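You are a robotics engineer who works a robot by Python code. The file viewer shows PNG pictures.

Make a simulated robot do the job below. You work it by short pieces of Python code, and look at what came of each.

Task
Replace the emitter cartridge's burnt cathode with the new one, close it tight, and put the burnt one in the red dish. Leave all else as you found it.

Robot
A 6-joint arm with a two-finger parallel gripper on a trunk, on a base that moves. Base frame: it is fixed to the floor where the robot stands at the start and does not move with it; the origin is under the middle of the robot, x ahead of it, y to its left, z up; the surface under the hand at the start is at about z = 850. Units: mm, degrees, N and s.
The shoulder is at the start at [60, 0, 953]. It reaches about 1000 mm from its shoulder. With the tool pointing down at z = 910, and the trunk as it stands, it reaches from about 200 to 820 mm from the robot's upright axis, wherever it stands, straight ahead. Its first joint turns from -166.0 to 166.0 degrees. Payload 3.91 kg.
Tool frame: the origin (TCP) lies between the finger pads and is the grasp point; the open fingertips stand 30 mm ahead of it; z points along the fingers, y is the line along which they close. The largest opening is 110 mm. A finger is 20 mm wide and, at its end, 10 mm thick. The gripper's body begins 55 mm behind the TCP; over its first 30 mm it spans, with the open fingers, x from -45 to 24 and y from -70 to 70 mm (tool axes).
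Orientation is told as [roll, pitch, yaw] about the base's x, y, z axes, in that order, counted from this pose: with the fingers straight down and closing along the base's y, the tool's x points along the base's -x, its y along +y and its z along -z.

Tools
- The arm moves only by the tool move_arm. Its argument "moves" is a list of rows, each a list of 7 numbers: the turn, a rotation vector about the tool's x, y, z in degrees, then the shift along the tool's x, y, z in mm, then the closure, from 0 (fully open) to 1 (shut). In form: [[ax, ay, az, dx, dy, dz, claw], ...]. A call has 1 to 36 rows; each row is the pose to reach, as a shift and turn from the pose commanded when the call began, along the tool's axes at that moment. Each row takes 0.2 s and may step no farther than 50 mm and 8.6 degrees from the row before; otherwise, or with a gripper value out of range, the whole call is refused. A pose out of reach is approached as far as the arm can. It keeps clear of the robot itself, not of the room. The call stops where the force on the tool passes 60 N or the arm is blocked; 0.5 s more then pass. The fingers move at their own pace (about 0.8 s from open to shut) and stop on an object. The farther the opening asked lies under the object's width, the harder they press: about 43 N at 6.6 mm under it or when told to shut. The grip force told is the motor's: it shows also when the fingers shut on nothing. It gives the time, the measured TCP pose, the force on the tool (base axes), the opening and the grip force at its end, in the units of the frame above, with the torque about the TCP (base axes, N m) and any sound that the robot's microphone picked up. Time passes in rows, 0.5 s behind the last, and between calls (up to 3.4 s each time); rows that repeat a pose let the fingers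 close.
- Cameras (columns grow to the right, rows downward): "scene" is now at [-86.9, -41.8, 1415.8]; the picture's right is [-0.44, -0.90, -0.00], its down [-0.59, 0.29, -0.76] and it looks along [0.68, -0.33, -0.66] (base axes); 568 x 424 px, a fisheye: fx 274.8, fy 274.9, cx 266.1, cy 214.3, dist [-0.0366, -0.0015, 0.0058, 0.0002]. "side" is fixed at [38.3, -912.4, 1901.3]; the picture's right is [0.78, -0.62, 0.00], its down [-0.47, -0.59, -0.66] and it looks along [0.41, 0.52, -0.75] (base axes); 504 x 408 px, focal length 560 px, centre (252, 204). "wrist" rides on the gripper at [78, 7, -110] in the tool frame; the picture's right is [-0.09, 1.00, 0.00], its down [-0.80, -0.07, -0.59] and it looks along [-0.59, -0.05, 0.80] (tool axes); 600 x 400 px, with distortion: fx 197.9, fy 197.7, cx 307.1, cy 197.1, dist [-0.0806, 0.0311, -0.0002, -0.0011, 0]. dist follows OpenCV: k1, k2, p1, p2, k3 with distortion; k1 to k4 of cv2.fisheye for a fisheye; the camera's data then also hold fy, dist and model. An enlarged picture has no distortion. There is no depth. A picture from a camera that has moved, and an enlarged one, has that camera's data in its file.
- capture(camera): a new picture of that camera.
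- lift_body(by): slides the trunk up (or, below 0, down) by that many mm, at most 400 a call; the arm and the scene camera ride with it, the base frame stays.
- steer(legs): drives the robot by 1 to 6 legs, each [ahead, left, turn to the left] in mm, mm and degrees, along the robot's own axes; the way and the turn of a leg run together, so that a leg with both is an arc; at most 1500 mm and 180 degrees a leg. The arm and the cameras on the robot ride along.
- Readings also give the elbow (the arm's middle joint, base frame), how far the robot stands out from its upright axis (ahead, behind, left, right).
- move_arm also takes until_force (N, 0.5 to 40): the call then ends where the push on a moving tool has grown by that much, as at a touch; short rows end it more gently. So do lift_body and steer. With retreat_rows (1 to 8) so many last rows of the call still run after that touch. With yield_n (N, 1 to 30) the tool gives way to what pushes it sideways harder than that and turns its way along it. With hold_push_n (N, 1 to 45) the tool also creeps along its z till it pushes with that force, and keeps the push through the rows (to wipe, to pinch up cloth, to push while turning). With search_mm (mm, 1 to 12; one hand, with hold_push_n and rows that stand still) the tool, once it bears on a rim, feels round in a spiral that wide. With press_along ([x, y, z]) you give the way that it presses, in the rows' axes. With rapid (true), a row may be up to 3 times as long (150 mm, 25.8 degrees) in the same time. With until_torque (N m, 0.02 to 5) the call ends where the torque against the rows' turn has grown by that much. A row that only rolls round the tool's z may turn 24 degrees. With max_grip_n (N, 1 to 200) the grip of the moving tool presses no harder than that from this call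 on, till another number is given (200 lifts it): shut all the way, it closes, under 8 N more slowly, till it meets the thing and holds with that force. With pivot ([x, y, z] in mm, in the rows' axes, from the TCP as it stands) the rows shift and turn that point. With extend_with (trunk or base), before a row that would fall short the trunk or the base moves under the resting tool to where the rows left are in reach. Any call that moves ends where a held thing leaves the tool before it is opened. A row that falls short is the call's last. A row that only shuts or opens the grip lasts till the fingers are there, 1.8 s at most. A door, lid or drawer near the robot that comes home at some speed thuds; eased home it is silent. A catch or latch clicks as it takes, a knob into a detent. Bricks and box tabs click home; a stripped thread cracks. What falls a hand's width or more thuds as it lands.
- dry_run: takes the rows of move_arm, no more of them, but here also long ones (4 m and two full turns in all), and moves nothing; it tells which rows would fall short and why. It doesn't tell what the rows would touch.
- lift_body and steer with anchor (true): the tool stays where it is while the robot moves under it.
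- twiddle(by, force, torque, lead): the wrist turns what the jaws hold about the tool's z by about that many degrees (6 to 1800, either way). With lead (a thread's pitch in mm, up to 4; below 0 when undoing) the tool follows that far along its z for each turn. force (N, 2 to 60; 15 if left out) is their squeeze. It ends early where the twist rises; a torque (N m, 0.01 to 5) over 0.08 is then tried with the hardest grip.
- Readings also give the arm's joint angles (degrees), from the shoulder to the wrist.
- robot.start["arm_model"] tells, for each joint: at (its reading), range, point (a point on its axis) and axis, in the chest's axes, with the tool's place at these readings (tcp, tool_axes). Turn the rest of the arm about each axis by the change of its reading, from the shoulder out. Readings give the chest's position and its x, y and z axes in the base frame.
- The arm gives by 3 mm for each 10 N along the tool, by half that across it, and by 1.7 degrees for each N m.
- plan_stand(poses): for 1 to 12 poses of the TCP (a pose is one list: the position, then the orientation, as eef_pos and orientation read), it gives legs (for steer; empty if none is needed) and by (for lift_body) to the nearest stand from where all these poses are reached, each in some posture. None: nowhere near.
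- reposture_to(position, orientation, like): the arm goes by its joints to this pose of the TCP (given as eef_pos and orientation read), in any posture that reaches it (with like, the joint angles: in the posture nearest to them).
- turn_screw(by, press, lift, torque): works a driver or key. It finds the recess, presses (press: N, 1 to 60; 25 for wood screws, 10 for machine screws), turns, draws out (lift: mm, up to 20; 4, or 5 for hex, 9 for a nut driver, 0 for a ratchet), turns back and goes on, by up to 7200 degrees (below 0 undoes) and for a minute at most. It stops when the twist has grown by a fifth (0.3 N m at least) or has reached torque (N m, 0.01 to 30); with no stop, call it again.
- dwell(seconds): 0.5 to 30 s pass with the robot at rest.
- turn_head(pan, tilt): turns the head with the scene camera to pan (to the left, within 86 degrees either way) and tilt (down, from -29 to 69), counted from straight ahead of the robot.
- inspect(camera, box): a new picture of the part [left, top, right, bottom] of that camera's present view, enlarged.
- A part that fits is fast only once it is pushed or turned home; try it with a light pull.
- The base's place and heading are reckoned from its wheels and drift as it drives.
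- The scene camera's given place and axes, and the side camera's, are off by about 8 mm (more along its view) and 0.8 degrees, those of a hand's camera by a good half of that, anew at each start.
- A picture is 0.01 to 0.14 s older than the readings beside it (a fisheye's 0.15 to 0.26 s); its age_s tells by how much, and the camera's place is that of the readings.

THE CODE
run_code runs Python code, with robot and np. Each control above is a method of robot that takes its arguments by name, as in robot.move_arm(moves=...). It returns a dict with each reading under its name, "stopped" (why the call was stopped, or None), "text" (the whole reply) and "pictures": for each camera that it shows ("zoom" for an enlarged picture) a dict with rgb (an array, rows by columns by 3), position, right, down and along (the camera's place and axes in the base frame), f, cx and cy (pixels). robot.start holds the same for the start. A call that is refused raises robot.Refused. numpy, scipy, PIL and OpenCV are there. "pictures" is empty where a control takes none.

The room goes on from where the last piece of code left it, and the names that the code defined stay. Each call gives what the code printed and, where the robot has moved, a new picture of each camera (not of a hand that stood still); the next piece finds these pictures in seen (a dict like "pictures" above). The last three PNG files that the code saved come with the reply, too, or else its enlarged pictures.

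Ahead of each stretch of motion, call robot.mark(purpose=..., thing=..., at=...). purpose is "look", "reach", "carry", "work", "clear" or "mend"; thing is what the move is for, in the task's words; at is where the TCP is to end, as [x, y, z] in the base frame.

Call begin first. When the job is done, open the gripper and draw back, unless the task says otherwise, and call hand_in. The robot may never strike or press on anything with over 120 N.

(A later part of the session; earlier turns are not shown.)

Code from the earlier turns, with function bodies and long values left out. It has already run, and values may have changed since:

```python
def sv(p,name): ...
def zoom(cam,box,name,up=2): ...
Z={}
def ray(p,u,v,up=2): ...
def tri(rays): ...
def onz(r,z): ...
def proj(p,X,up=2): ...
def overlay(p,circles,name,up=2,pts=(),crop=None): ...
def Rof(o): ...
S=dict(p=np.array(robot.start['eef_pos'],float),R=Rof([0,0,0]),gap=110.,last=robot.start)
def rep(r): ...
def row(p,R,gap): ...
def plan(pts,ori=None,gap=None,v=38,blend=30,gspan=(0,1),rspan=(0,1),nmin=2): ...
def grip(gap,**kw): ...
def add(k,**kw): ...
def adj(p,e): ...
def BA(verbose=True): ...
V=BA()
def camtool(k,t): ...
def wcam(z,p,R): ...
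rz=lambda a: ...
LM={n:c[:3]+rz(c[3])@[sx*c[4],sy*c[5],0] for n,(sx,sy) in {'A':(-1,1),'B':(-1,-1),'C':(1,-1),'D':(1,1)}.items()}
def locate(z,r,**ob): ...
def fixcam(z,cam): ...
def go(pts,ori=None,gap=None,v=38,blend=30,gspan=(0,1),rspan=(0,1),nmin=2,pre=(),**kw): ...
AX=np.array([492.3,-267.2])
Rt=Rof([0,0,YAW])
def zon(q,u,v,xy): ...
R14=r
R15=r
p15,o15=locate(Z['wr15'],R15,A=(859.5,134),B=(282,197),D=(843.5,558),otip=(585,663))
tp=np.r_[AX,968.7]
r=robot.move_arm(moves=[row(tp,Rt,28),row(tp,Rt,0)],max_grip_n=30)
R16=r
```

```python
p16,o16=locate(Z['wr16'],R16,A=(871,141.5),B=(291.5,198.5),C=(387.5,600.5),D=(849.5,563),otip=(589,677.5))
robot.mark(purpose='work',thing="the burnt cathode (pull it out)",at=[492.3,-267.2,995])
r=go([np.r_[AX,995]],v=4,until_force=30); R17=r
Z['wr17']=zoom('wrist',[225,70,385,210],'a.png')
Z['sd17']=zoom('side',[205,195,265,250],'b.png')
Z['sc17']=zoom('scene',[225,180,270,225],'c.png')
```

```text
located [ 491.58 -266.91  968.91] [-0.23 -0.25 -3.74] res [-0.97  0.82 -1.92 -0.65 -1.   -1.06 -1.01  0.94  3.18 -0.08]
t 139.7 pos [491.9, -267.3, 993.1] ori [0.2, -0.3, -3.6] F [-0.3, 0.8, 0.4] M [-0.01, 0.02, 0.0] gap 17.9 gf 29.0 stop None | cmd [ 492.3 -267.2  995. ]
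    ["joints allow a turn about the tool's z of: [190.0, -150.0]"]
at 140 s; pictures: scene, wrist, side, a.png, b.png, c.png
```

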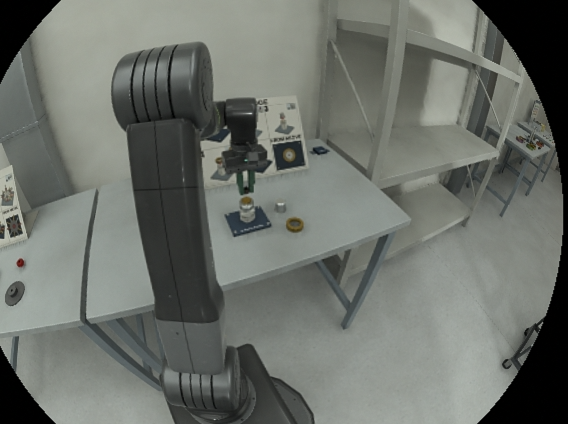

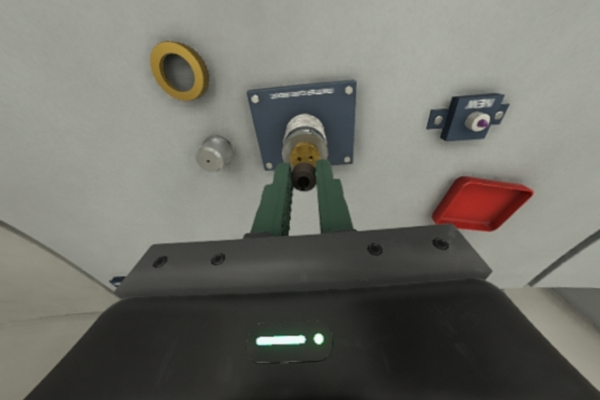

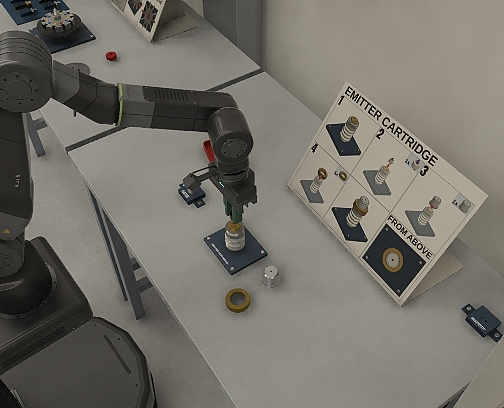

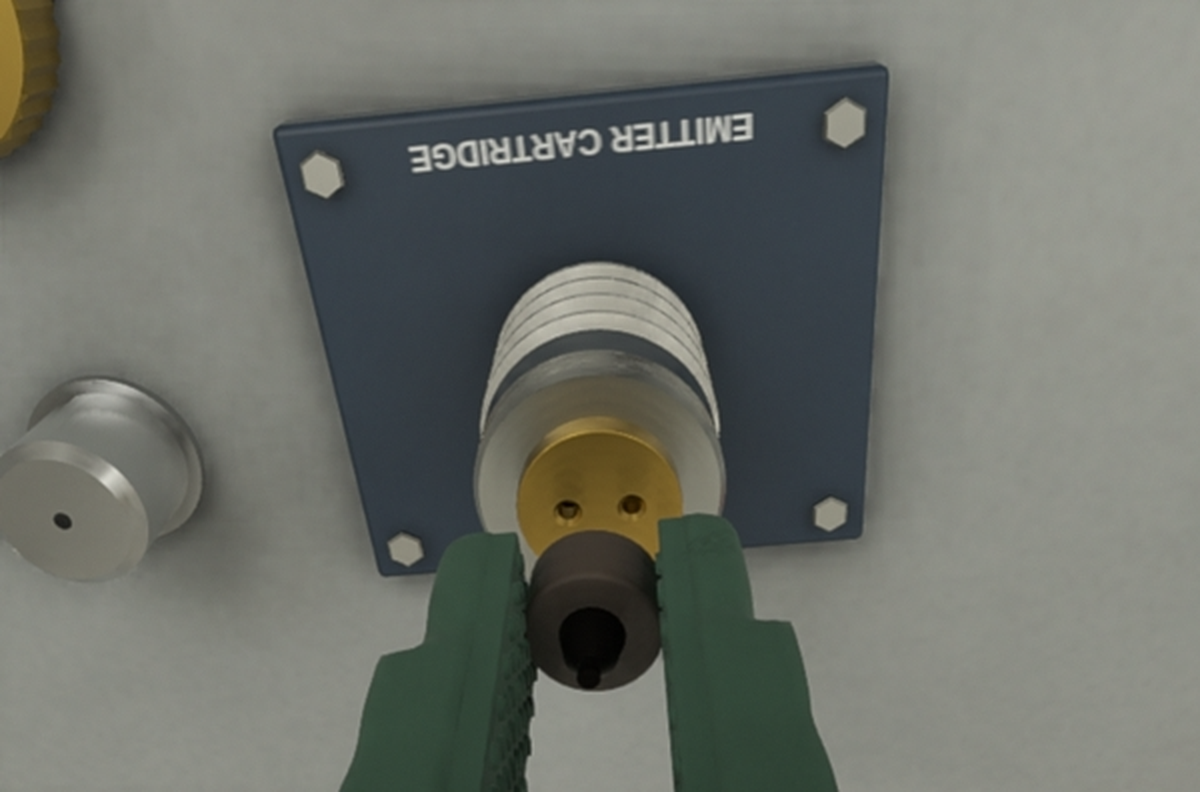

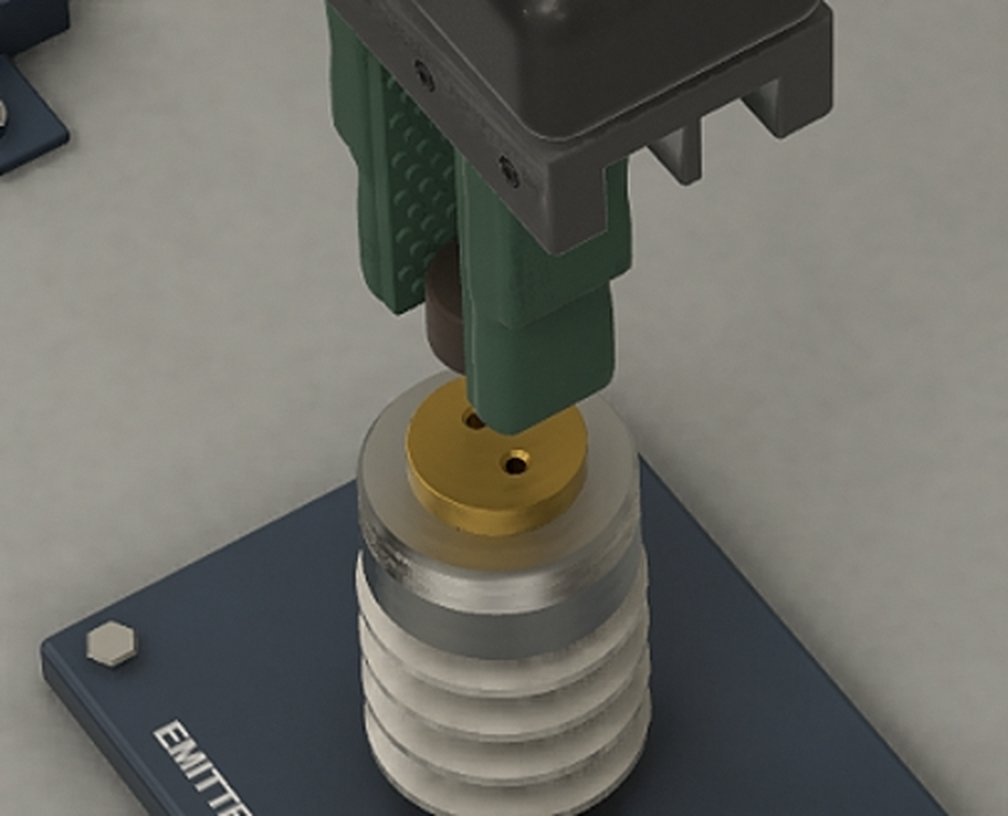

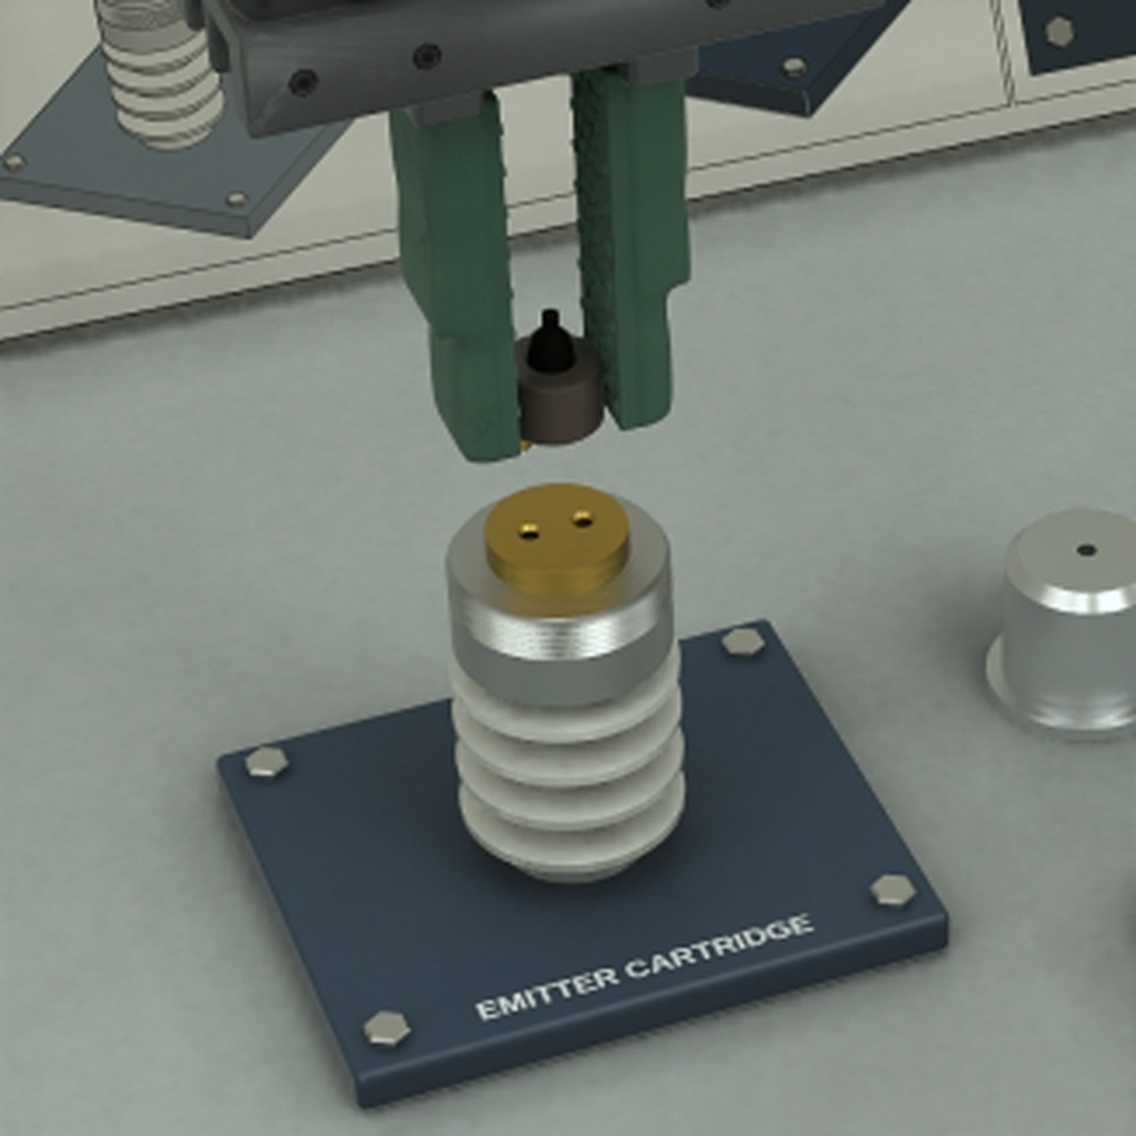

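```python
Z['wr17z']=zoom('wrist',[270,140,340,200],'b.png')
p17,o17=locate(Z['wr17'],R17,A=(845.5,122),B=(322,174.5),C=(405.5,549.5),D=(830.5,514))
q=wcam(Z['wr17'],p17,Rof(o17)); a=onz(ray(q,568,513),936.7); b=onz(ray(q,631.5,507.5),936.7); print(a,b,(a+b)/2,np.degrees(np.arctan2(-(b-a)[0],(b-a)[1])))
robot.mark(purpose='carry',thing="the burnt cathode, to the red dish",at=[651,-11,894])
r=go([[651,-11,1003],[651,-11,902]],blend=70)
r=go([[651,-11,888]],v=2.0,until_force=2.5); R18=r
Z['wr18']=zoom('wrist',[185,70,425,250],'a.png')
Z['sd18']=zoom('side',[190,120,260,185],'c.png')
```

```text
located [ 491.02 -268.21  993.78] [ 0.2  -0.28 -3.72] res [ 0.46  0.84 -0.28 -0.6  -0.47 -0.45  0.07  0.1 ]
[ 491.93 -272.59  936.7 ] [ 492.62 -262.37  936.7 ] [ 492.27 -267.48  936.7 ] -3.8615165880599096
t 142.5 pos [649.3, -9.8, 901.0] ori [0.1, -0.2, -3.7] F [-0.1, 0.6, -0.6] M [0.01, -0.01, -0.03] gap 17.5 gf 28.3 stop None | cmd [651. -11. 902.]
    ["joints allow a turn about the tool's z of: [160.0, -180.0]"]
t 144.7 pos [650.8, -10.4, 890.0] ori [0.1, -0.2, -3.6] F [0.4, -0.9, -0.2] M [0.03, 0.0, 0.02] gap 17.5 gf 28.0 stop stopped in row 9: the force on the tool changed by as much as was asked; the commanded pose now lies on the row's line, as far along as the tool got | cmd [651. -11. 890.]
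    ["joints allow a turn about the tool's z of: [160.0, -180.0]", "stopped in row 9: the force on the tool changed by as much as was asked; the commanded pose now lies on the row's line, as far along as the tool got"]
at 145 s; pictures: scene, wrist, side, b.png, a.png, c.png
```

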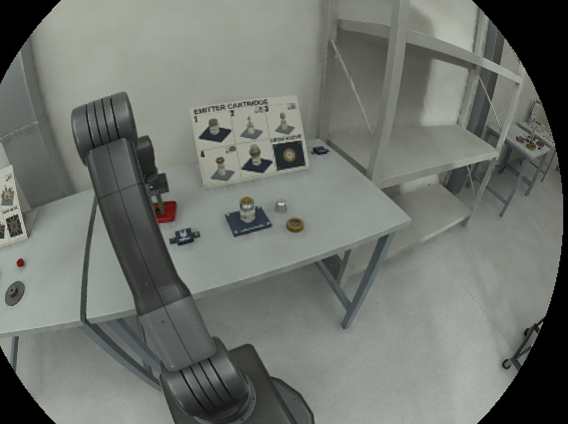

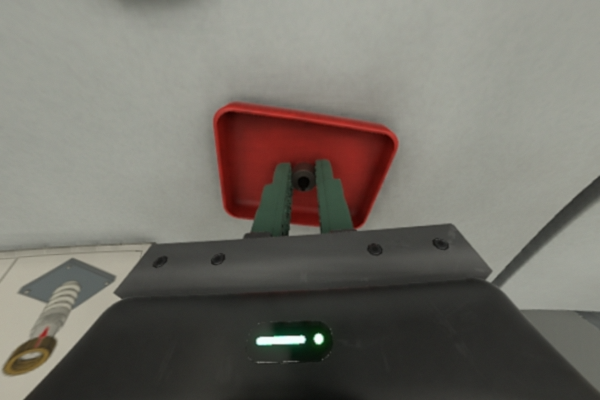

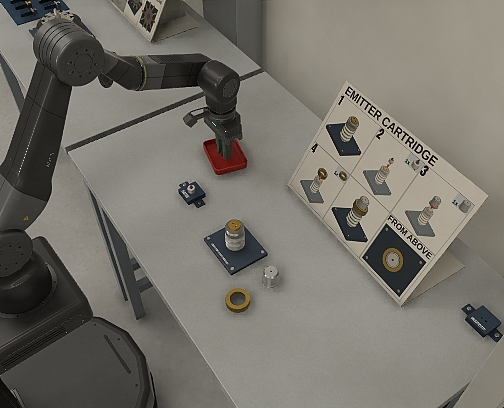

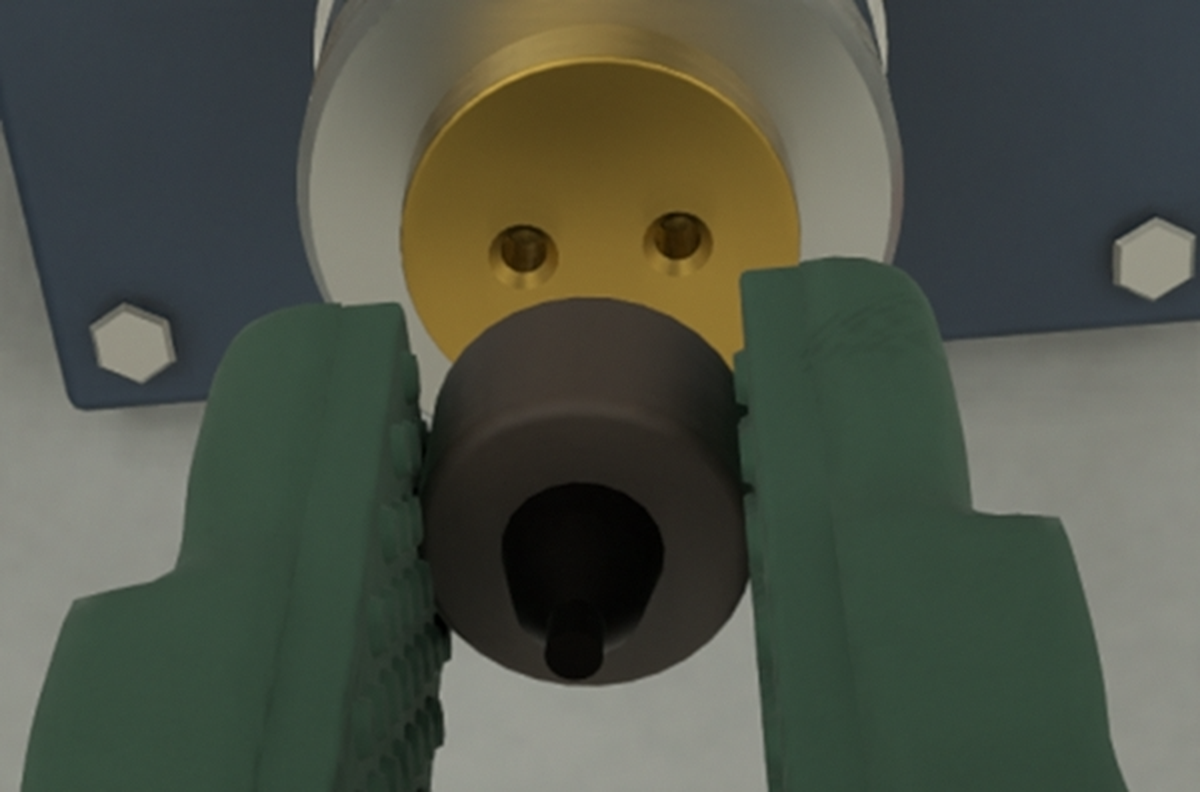

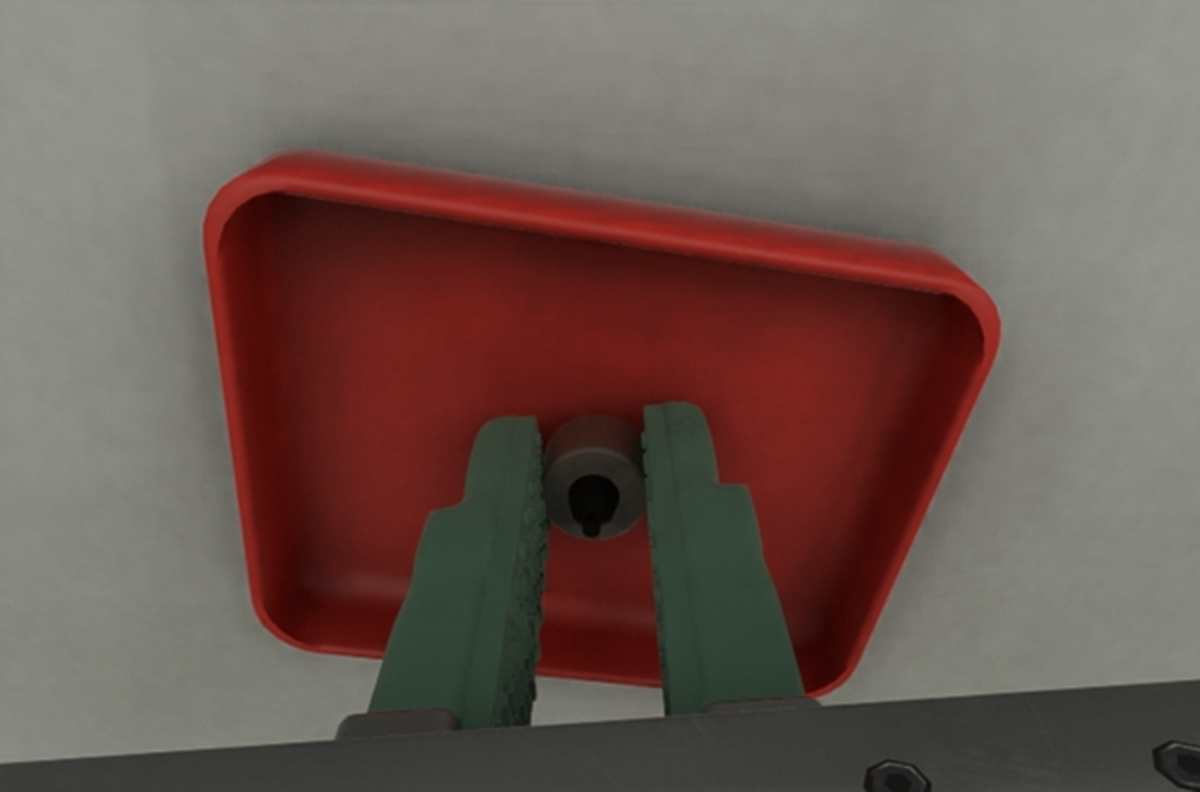

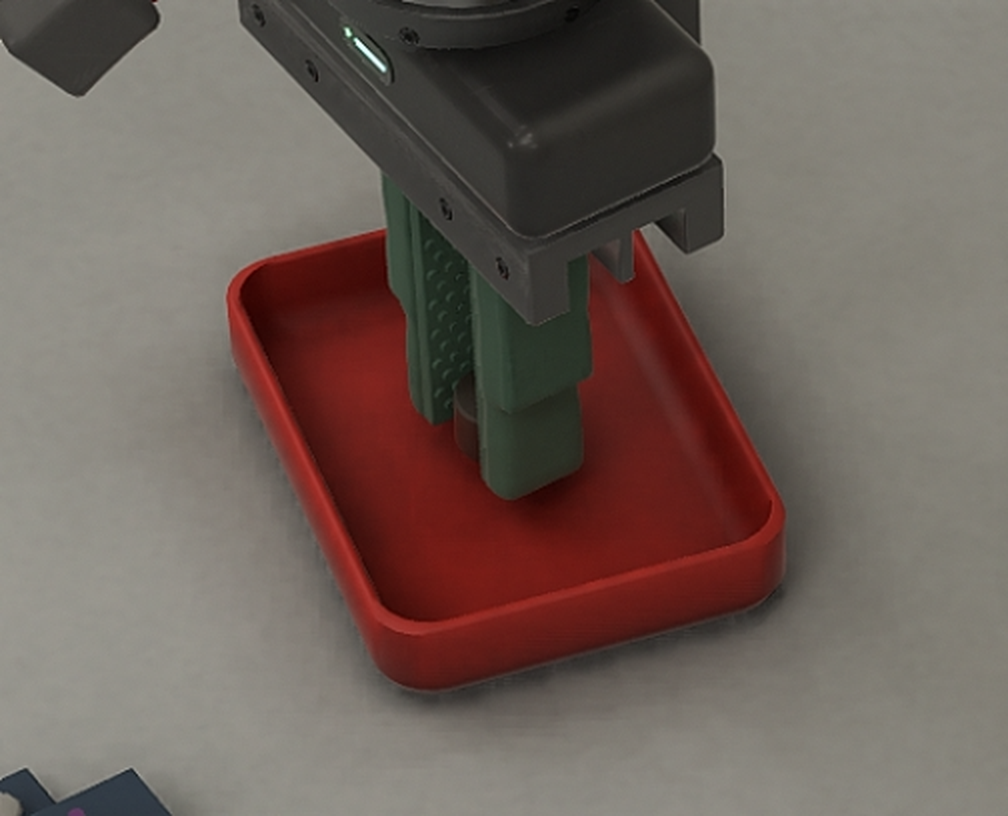

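```python
Z['sc18']=zoom('scene',[162,215,207,260],'c.png')
robot.mark(purpose='clear',thing="the burnt cathode",at=[651,-11,935])
grip(38)
NEW=np.array([506.5,-68.6])
robot.mark(purpose='reach',thing="the new cathode",at=[506.5,-68.6,897.3])
r=go([[651,-11,948],np.r_[NEW+[0.8,0],948],np.r_[NEW+[0.8,0],901]],blend=35); R19=r
Z['wr19']=zoom('wrist',[225,105,385,235],'a.png')
Z['sd19']=zoom('side',[165,125,260,220],'b.png')
```

```text
t 145.5 pos [650.7, -10.0, 890.4] ori [0.1, -0.2, -3.6] F [-1.6, -0.1, -0.1] M [-0.03, 0.0, 0.02] gap 37.7 gf 0.2 stop None | cmd [651. -11. 890.]
    ['mean force: [0.11, -0.01, 0.0]', "joints allow a turn about the tool's z of: [160.0, -180.0]"]
t 147.7 pos [507.0, -67.6, 900.9] ori [0.1, -0.2, -3.6] F [0.0, -0.6, 0.7] M [-0.05, 0.01, -0.01] gap 37.7 gf 0.0 stop None | cmd [507.3 -68.6 901. ]
    ["joints allow a turn about the tool's z of: [160.0, -170.0]"]
at 148 s; pictures: scene, wrist, side, c.png, a.png, b.png
```

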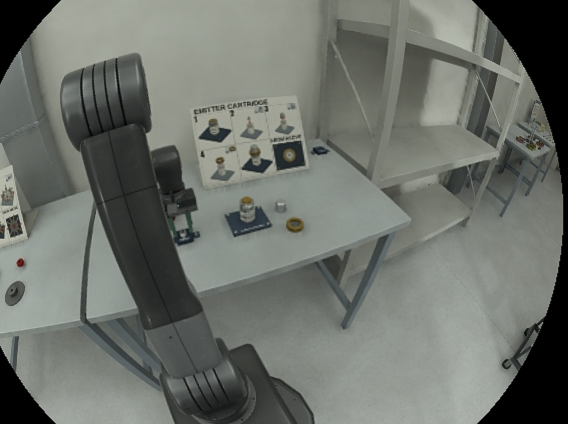

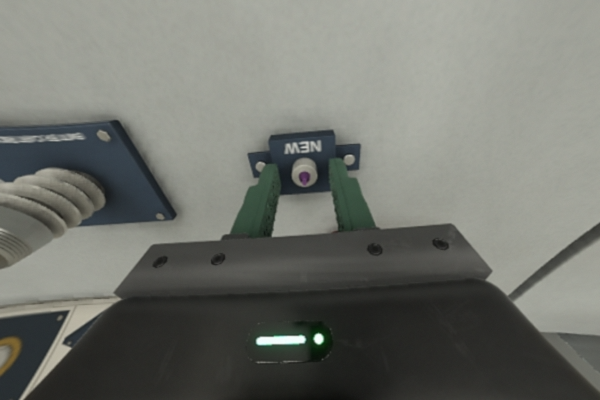

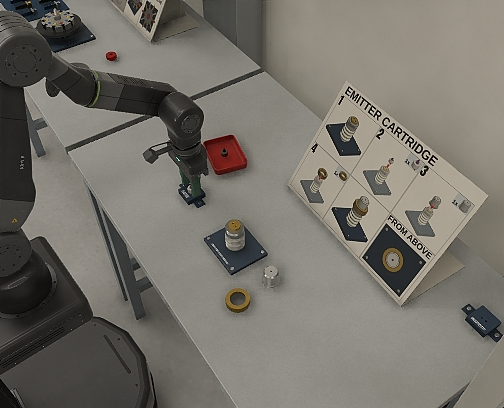

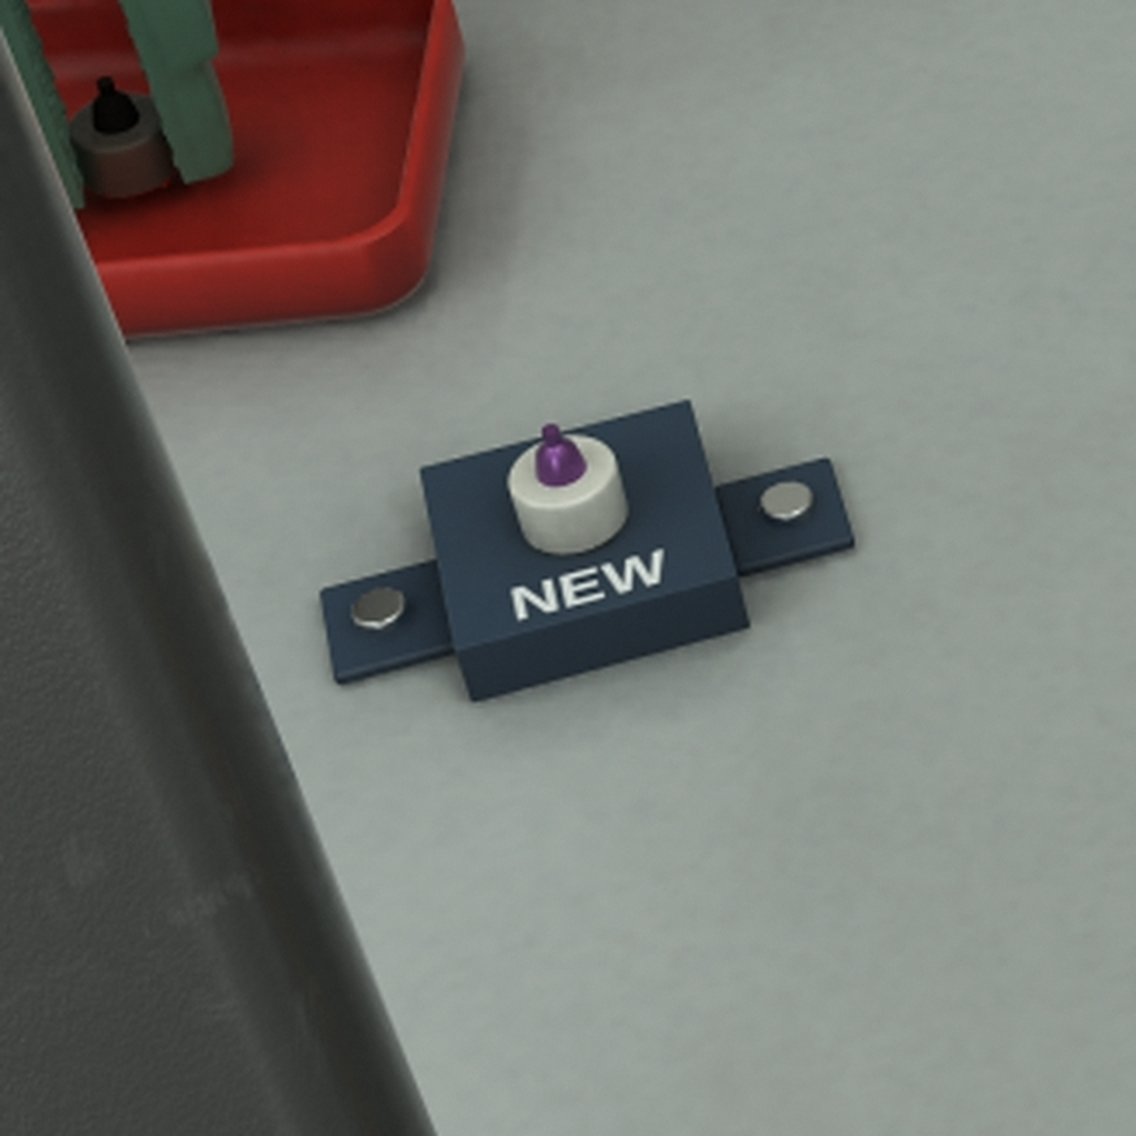

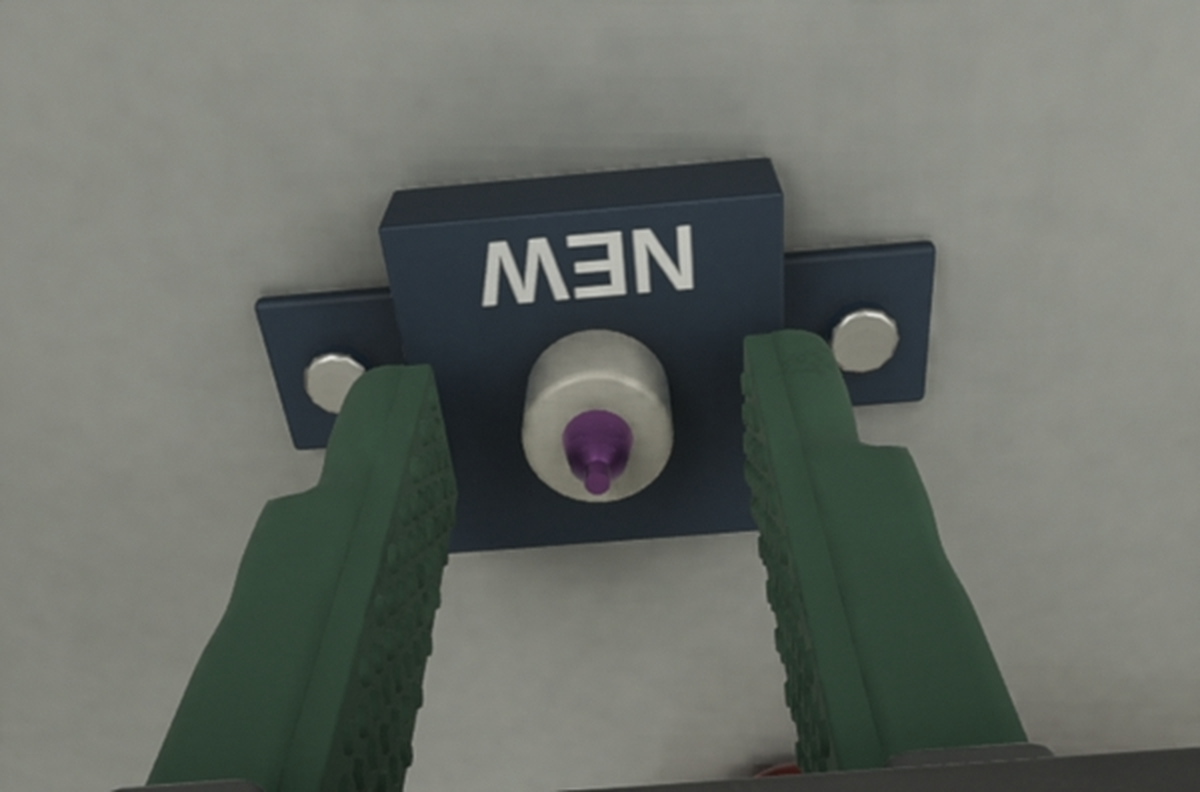

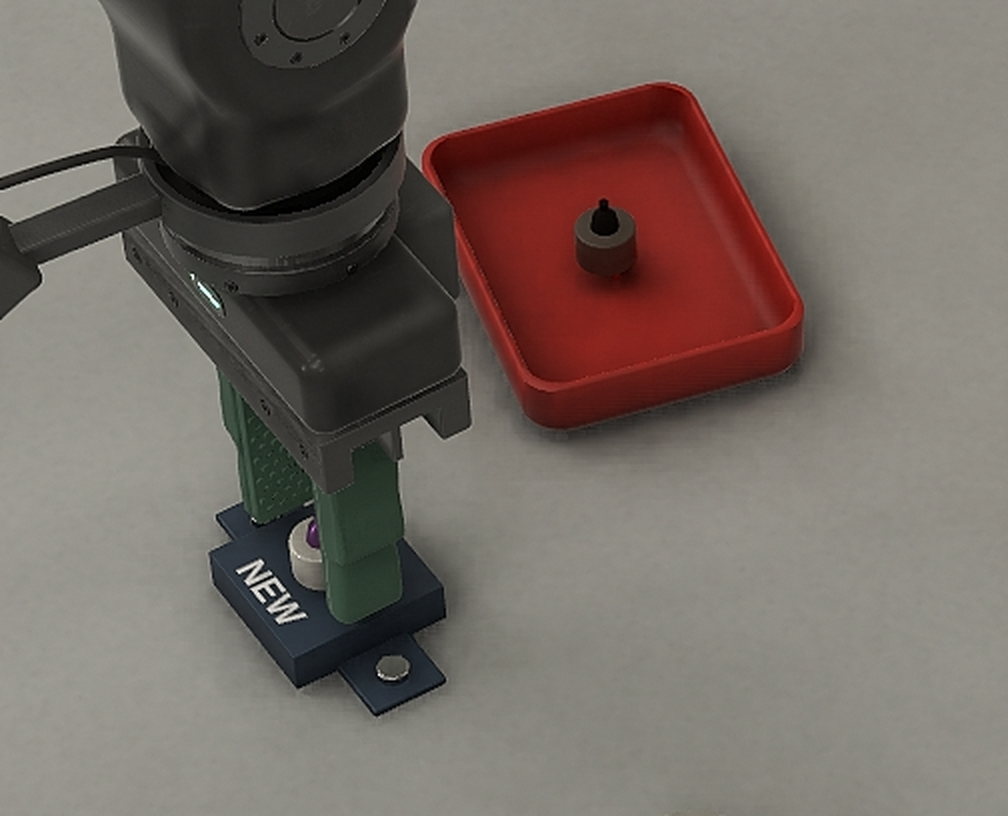

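```python
p19,o19=locate(Z['wr19'],R19,h1=(379.5,228),h2=(784,194),s2=(865,342),s1=(335,384))
q=wcam(Z['wr19'],p19,Rof(o19))
qs=fixcam(Z['sc18'],'scene')
print([proj(qs,LM[n]) for n in('h1','h2','h3','h4','s1','s2')])
rs=[ray(q,597,485),ray(fixcam(Z['sd3c'],'side'),443,294),ray(adj(Z['wr3c'],V['m','wrist']+V['s',('wrist',1)]),815,485)]
tip,e=tri(rs); print(tip,e)
Z['wr19z']=zoom('wrist',[270,140,340,200],'b.png')
q=wcam(Z['wr19z'],p19,Rof(o19))
overlay(q,[(tip[0],tip[1],865.3,9.3),(tip[0],tip[1],876.5,9.3),(tip[0],tip[1],tip[2],1.4)],'a.png')
q=wcam(Z['wr16z'],p16,Rof(o16))
overlay(q,[(AX[0],AX[1],937,9.3),(AX[0],AX[1],948.5,9.3),(AX[0],AX[1],960,1.4),(AX[0],AX[1],936.5,13.2)],'b.png')
```

```text
located [506.24 -69.18 902.68] [ 0.11 -0.21 -3.56] res [-1.19 -0.25  0.01 -0.49  0.16  0.61  1.03  0.31]
[array([737.69, 574.66]), array([457.39, 649.81]), array([421.26, 467.72]), array([689.99, 399.02]), array([787.63, 498.84]), array([379.64, 606.54])]
[506.34 -68.72 888.37] [0.0, 0.1, 0.1]
at 148 s; pictures: a.png, b.png
```

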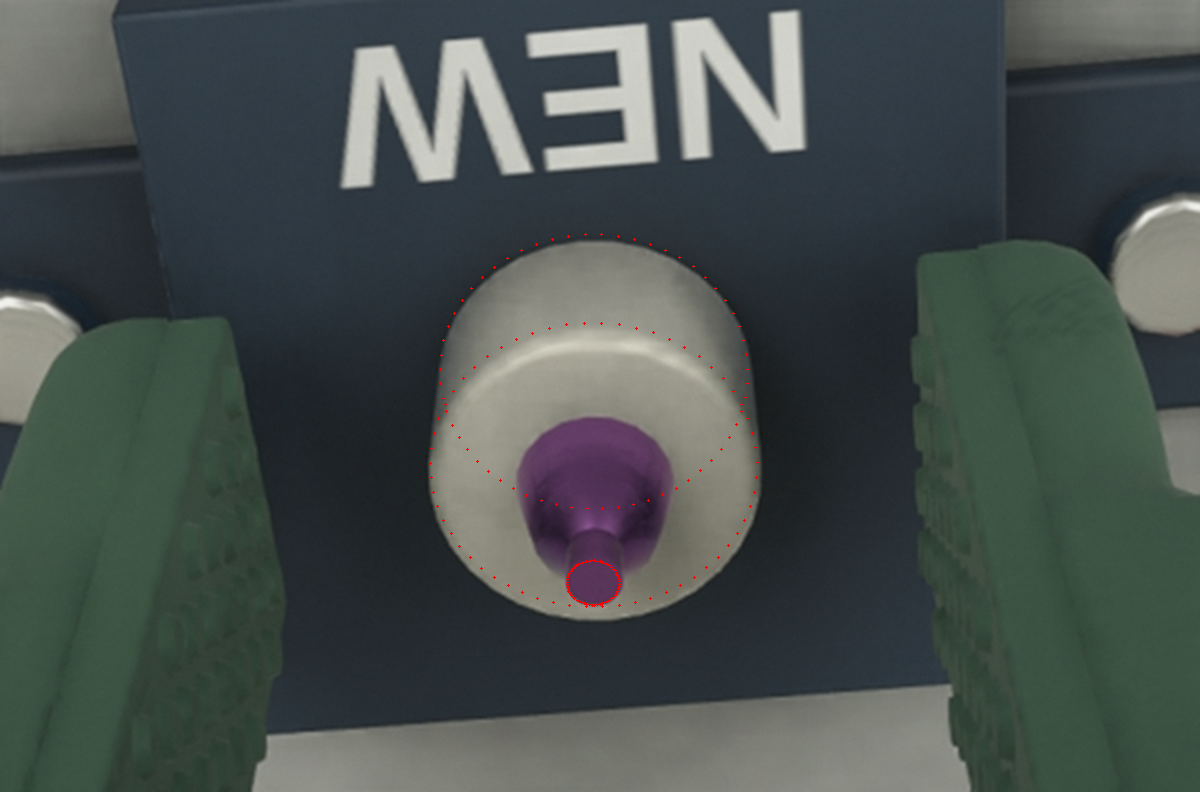

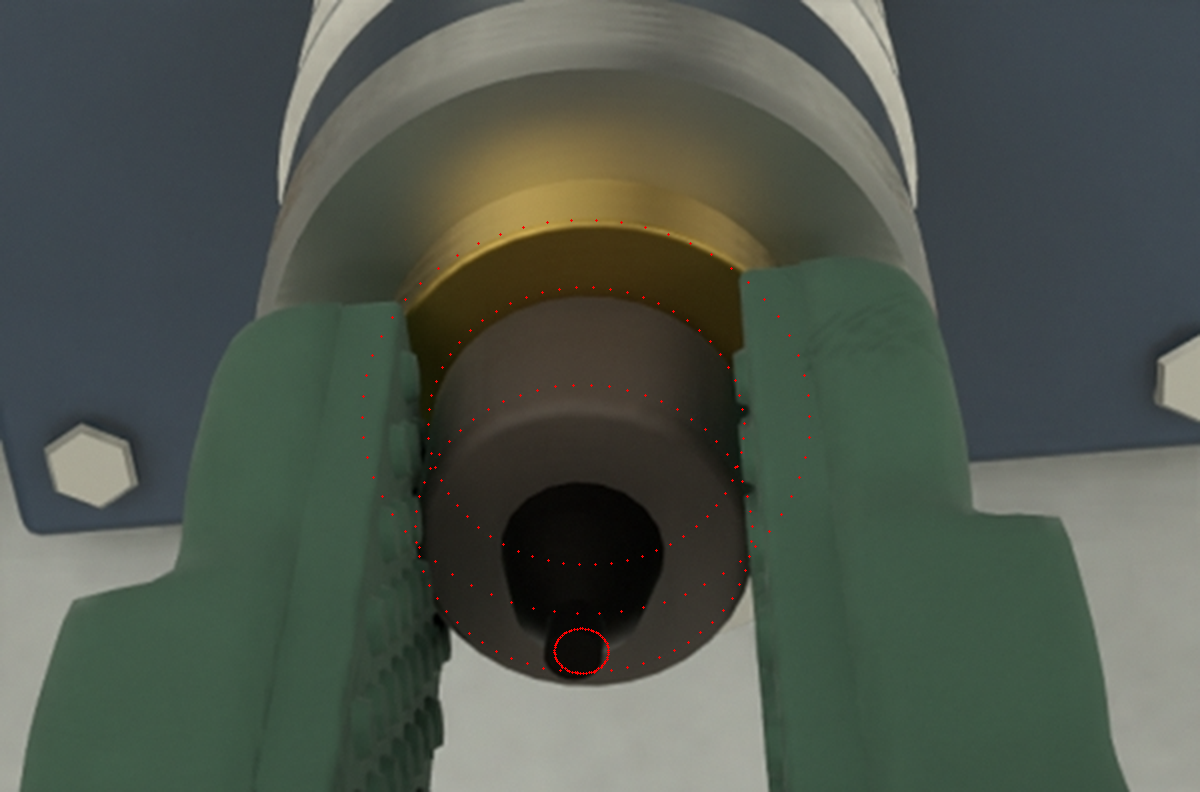

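```python
LM['tip']=tip
S['p']=p19.copy()
tp=np.array([506.4,-68.75,897.4])
r=robot.move_arm(moves=[row((tp+S['p'])/2,Rt,33),row(tp,Rt,27),row(tp,Rt,0)],max_grip_n=28); S.update(p=tp,R=Rt,gap=0); rep(r); R20=r
Z['wr20']=zoom('wrist',[225,105,385,235],'a.png')
Z['wr20z']=zoom('wrist',[270,140,340,200],'b.png')
Z['sc20']=zoom('scene',[162,215,207,260],'c.png')
```

```text
t 149.2 pos [507.3, -67.3, 895.8] ori [-0.2, -0.2, -3.9] F [0.8, -0.6, 1.3] M [-0.01, 0.01, -0.01] gap 17.5 gf 25.8 stop None | cmd [506.4  -68.75 897.4 ]
    ["joints allow a turn about the tool's z of: [160.0, -170.0]"]
at 149 s; pictures: scene, wrist, side, a.png, b.png, c.png
```

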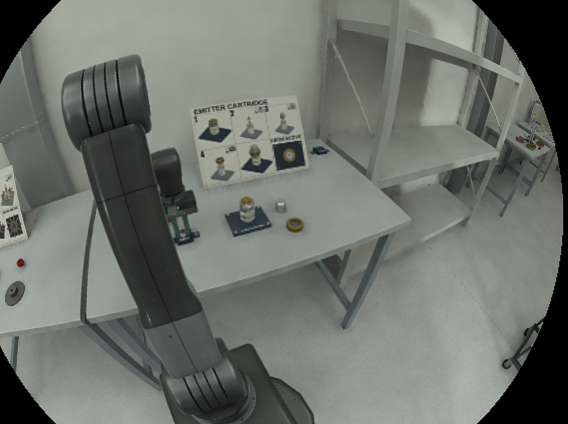

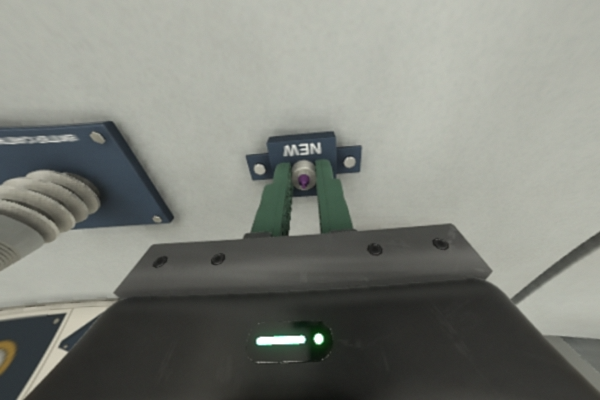

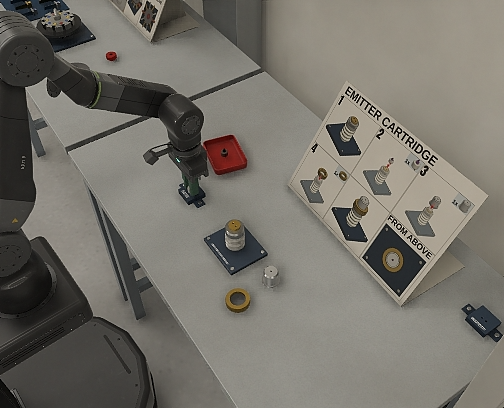

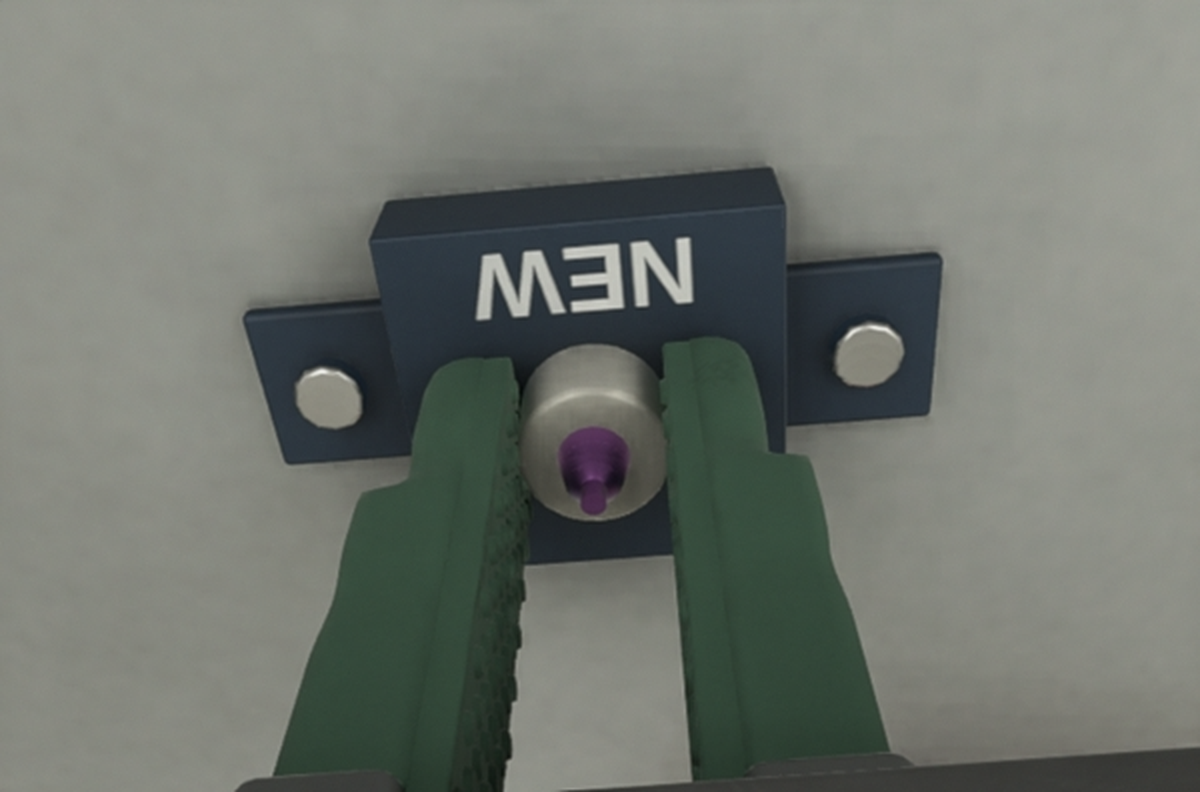

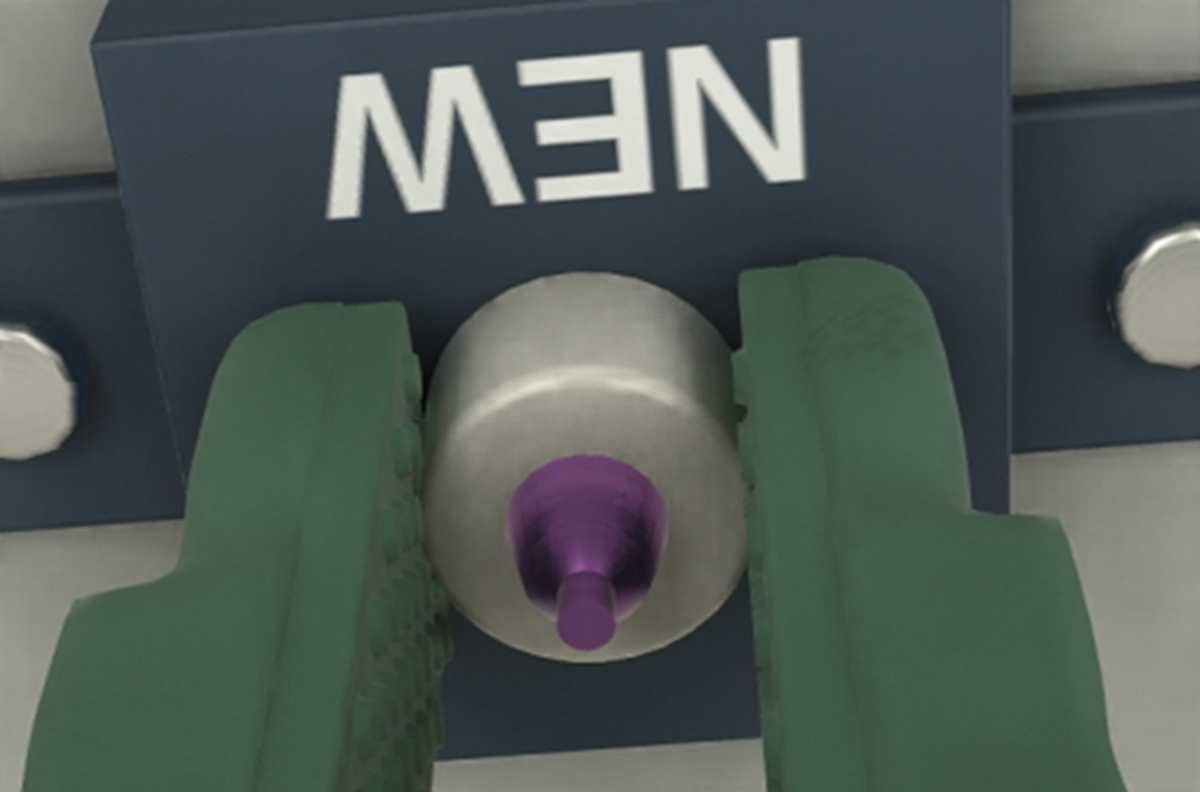

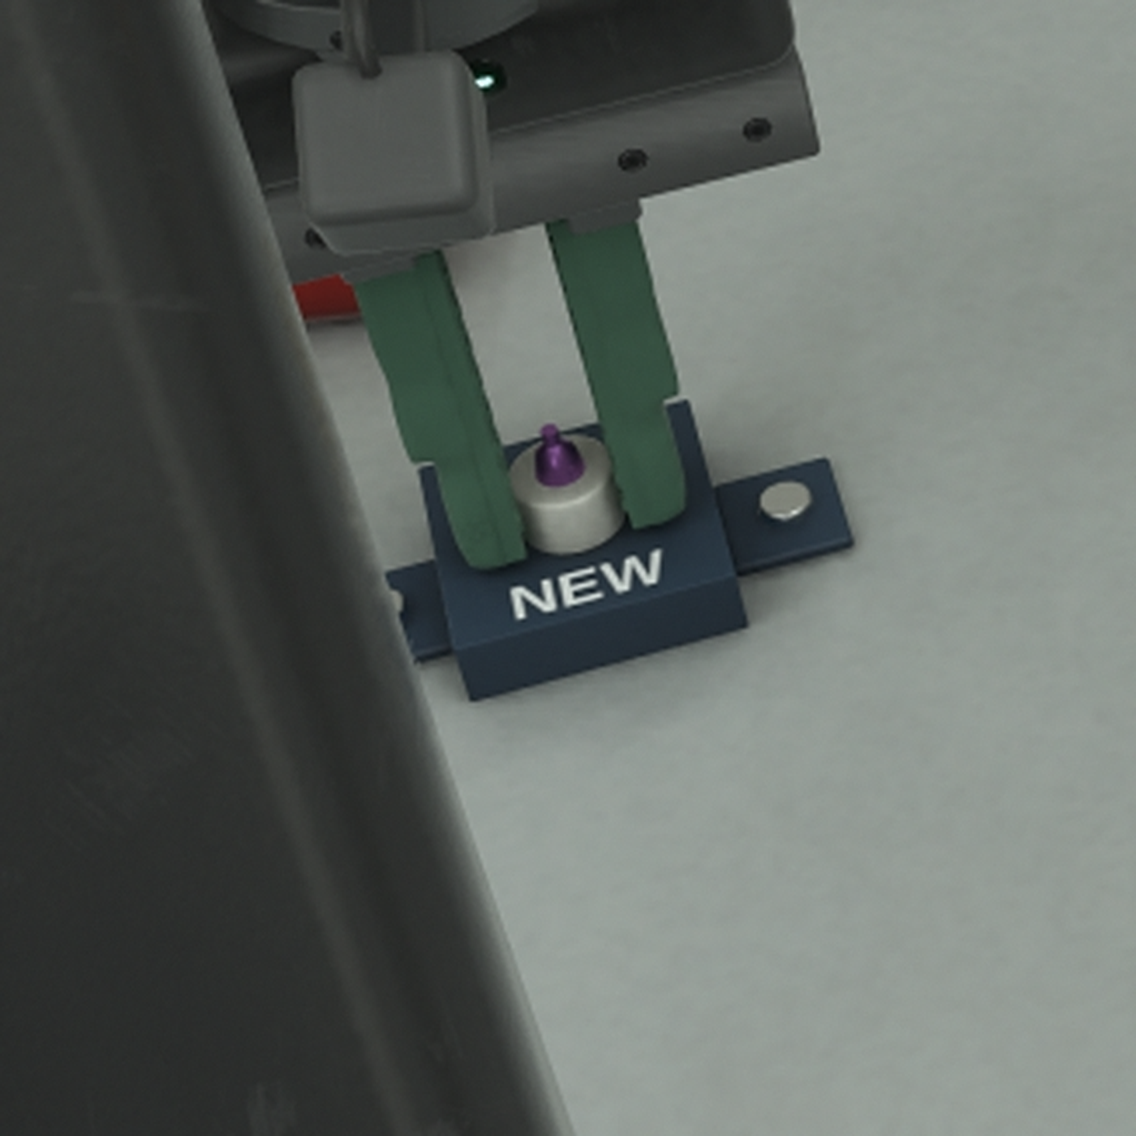

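```python
p20,o20=locate(Z['wr20'],R20,h1=(370,240),h2=(787,204),s2=(869,354.5),s1=(328.5,398),tip=(593,505))
INH=Rof(o20).T@(np.r_[506.4,-68.7,865.2]-p20); print('cathode base in hand',INH)
robot.mark(purpose='carry',thing="the new cathode, to the cartridge's socket",at=[492.3,-267.2,969.5])
r=go([S['p']+[0,0,27]],v=5,until_force=25); R21=r
Z['wr21']=zoom('wrist',[225,95,385,225],'a.png')
Z['wr21z']=zoom('wrist',[270,140,340,200],'b.png')
Z['sc21']=zoom('scene',[162,215,207,260],'c.png')
```

```text
located [506.59 -68.77 898.13] [-0.21 -0.22 -3.84] res [-0.73 -0.09 -1.08 -0.23  1.23  0.52  0.12  0.41  0.49 -0.39]
cathode base in hand [ 0.32  0.18 32.93]
t 151.6 pos [507.6, -68.2, 923.1] ori [-0.2, -0.3, -3.9] F [0.1, -0.1, 0.3] M [-0.03, 0.03, 0.0] gap 17.5 gf 25.9 stop None | cmd [506.4  -68.75 924.4 ]
    ["joints allow a turn about the tool's z of: [160.0, -170.0]"]
at 152 s; pictures: scene, wrist, side, a.png, b.png, c.png
```

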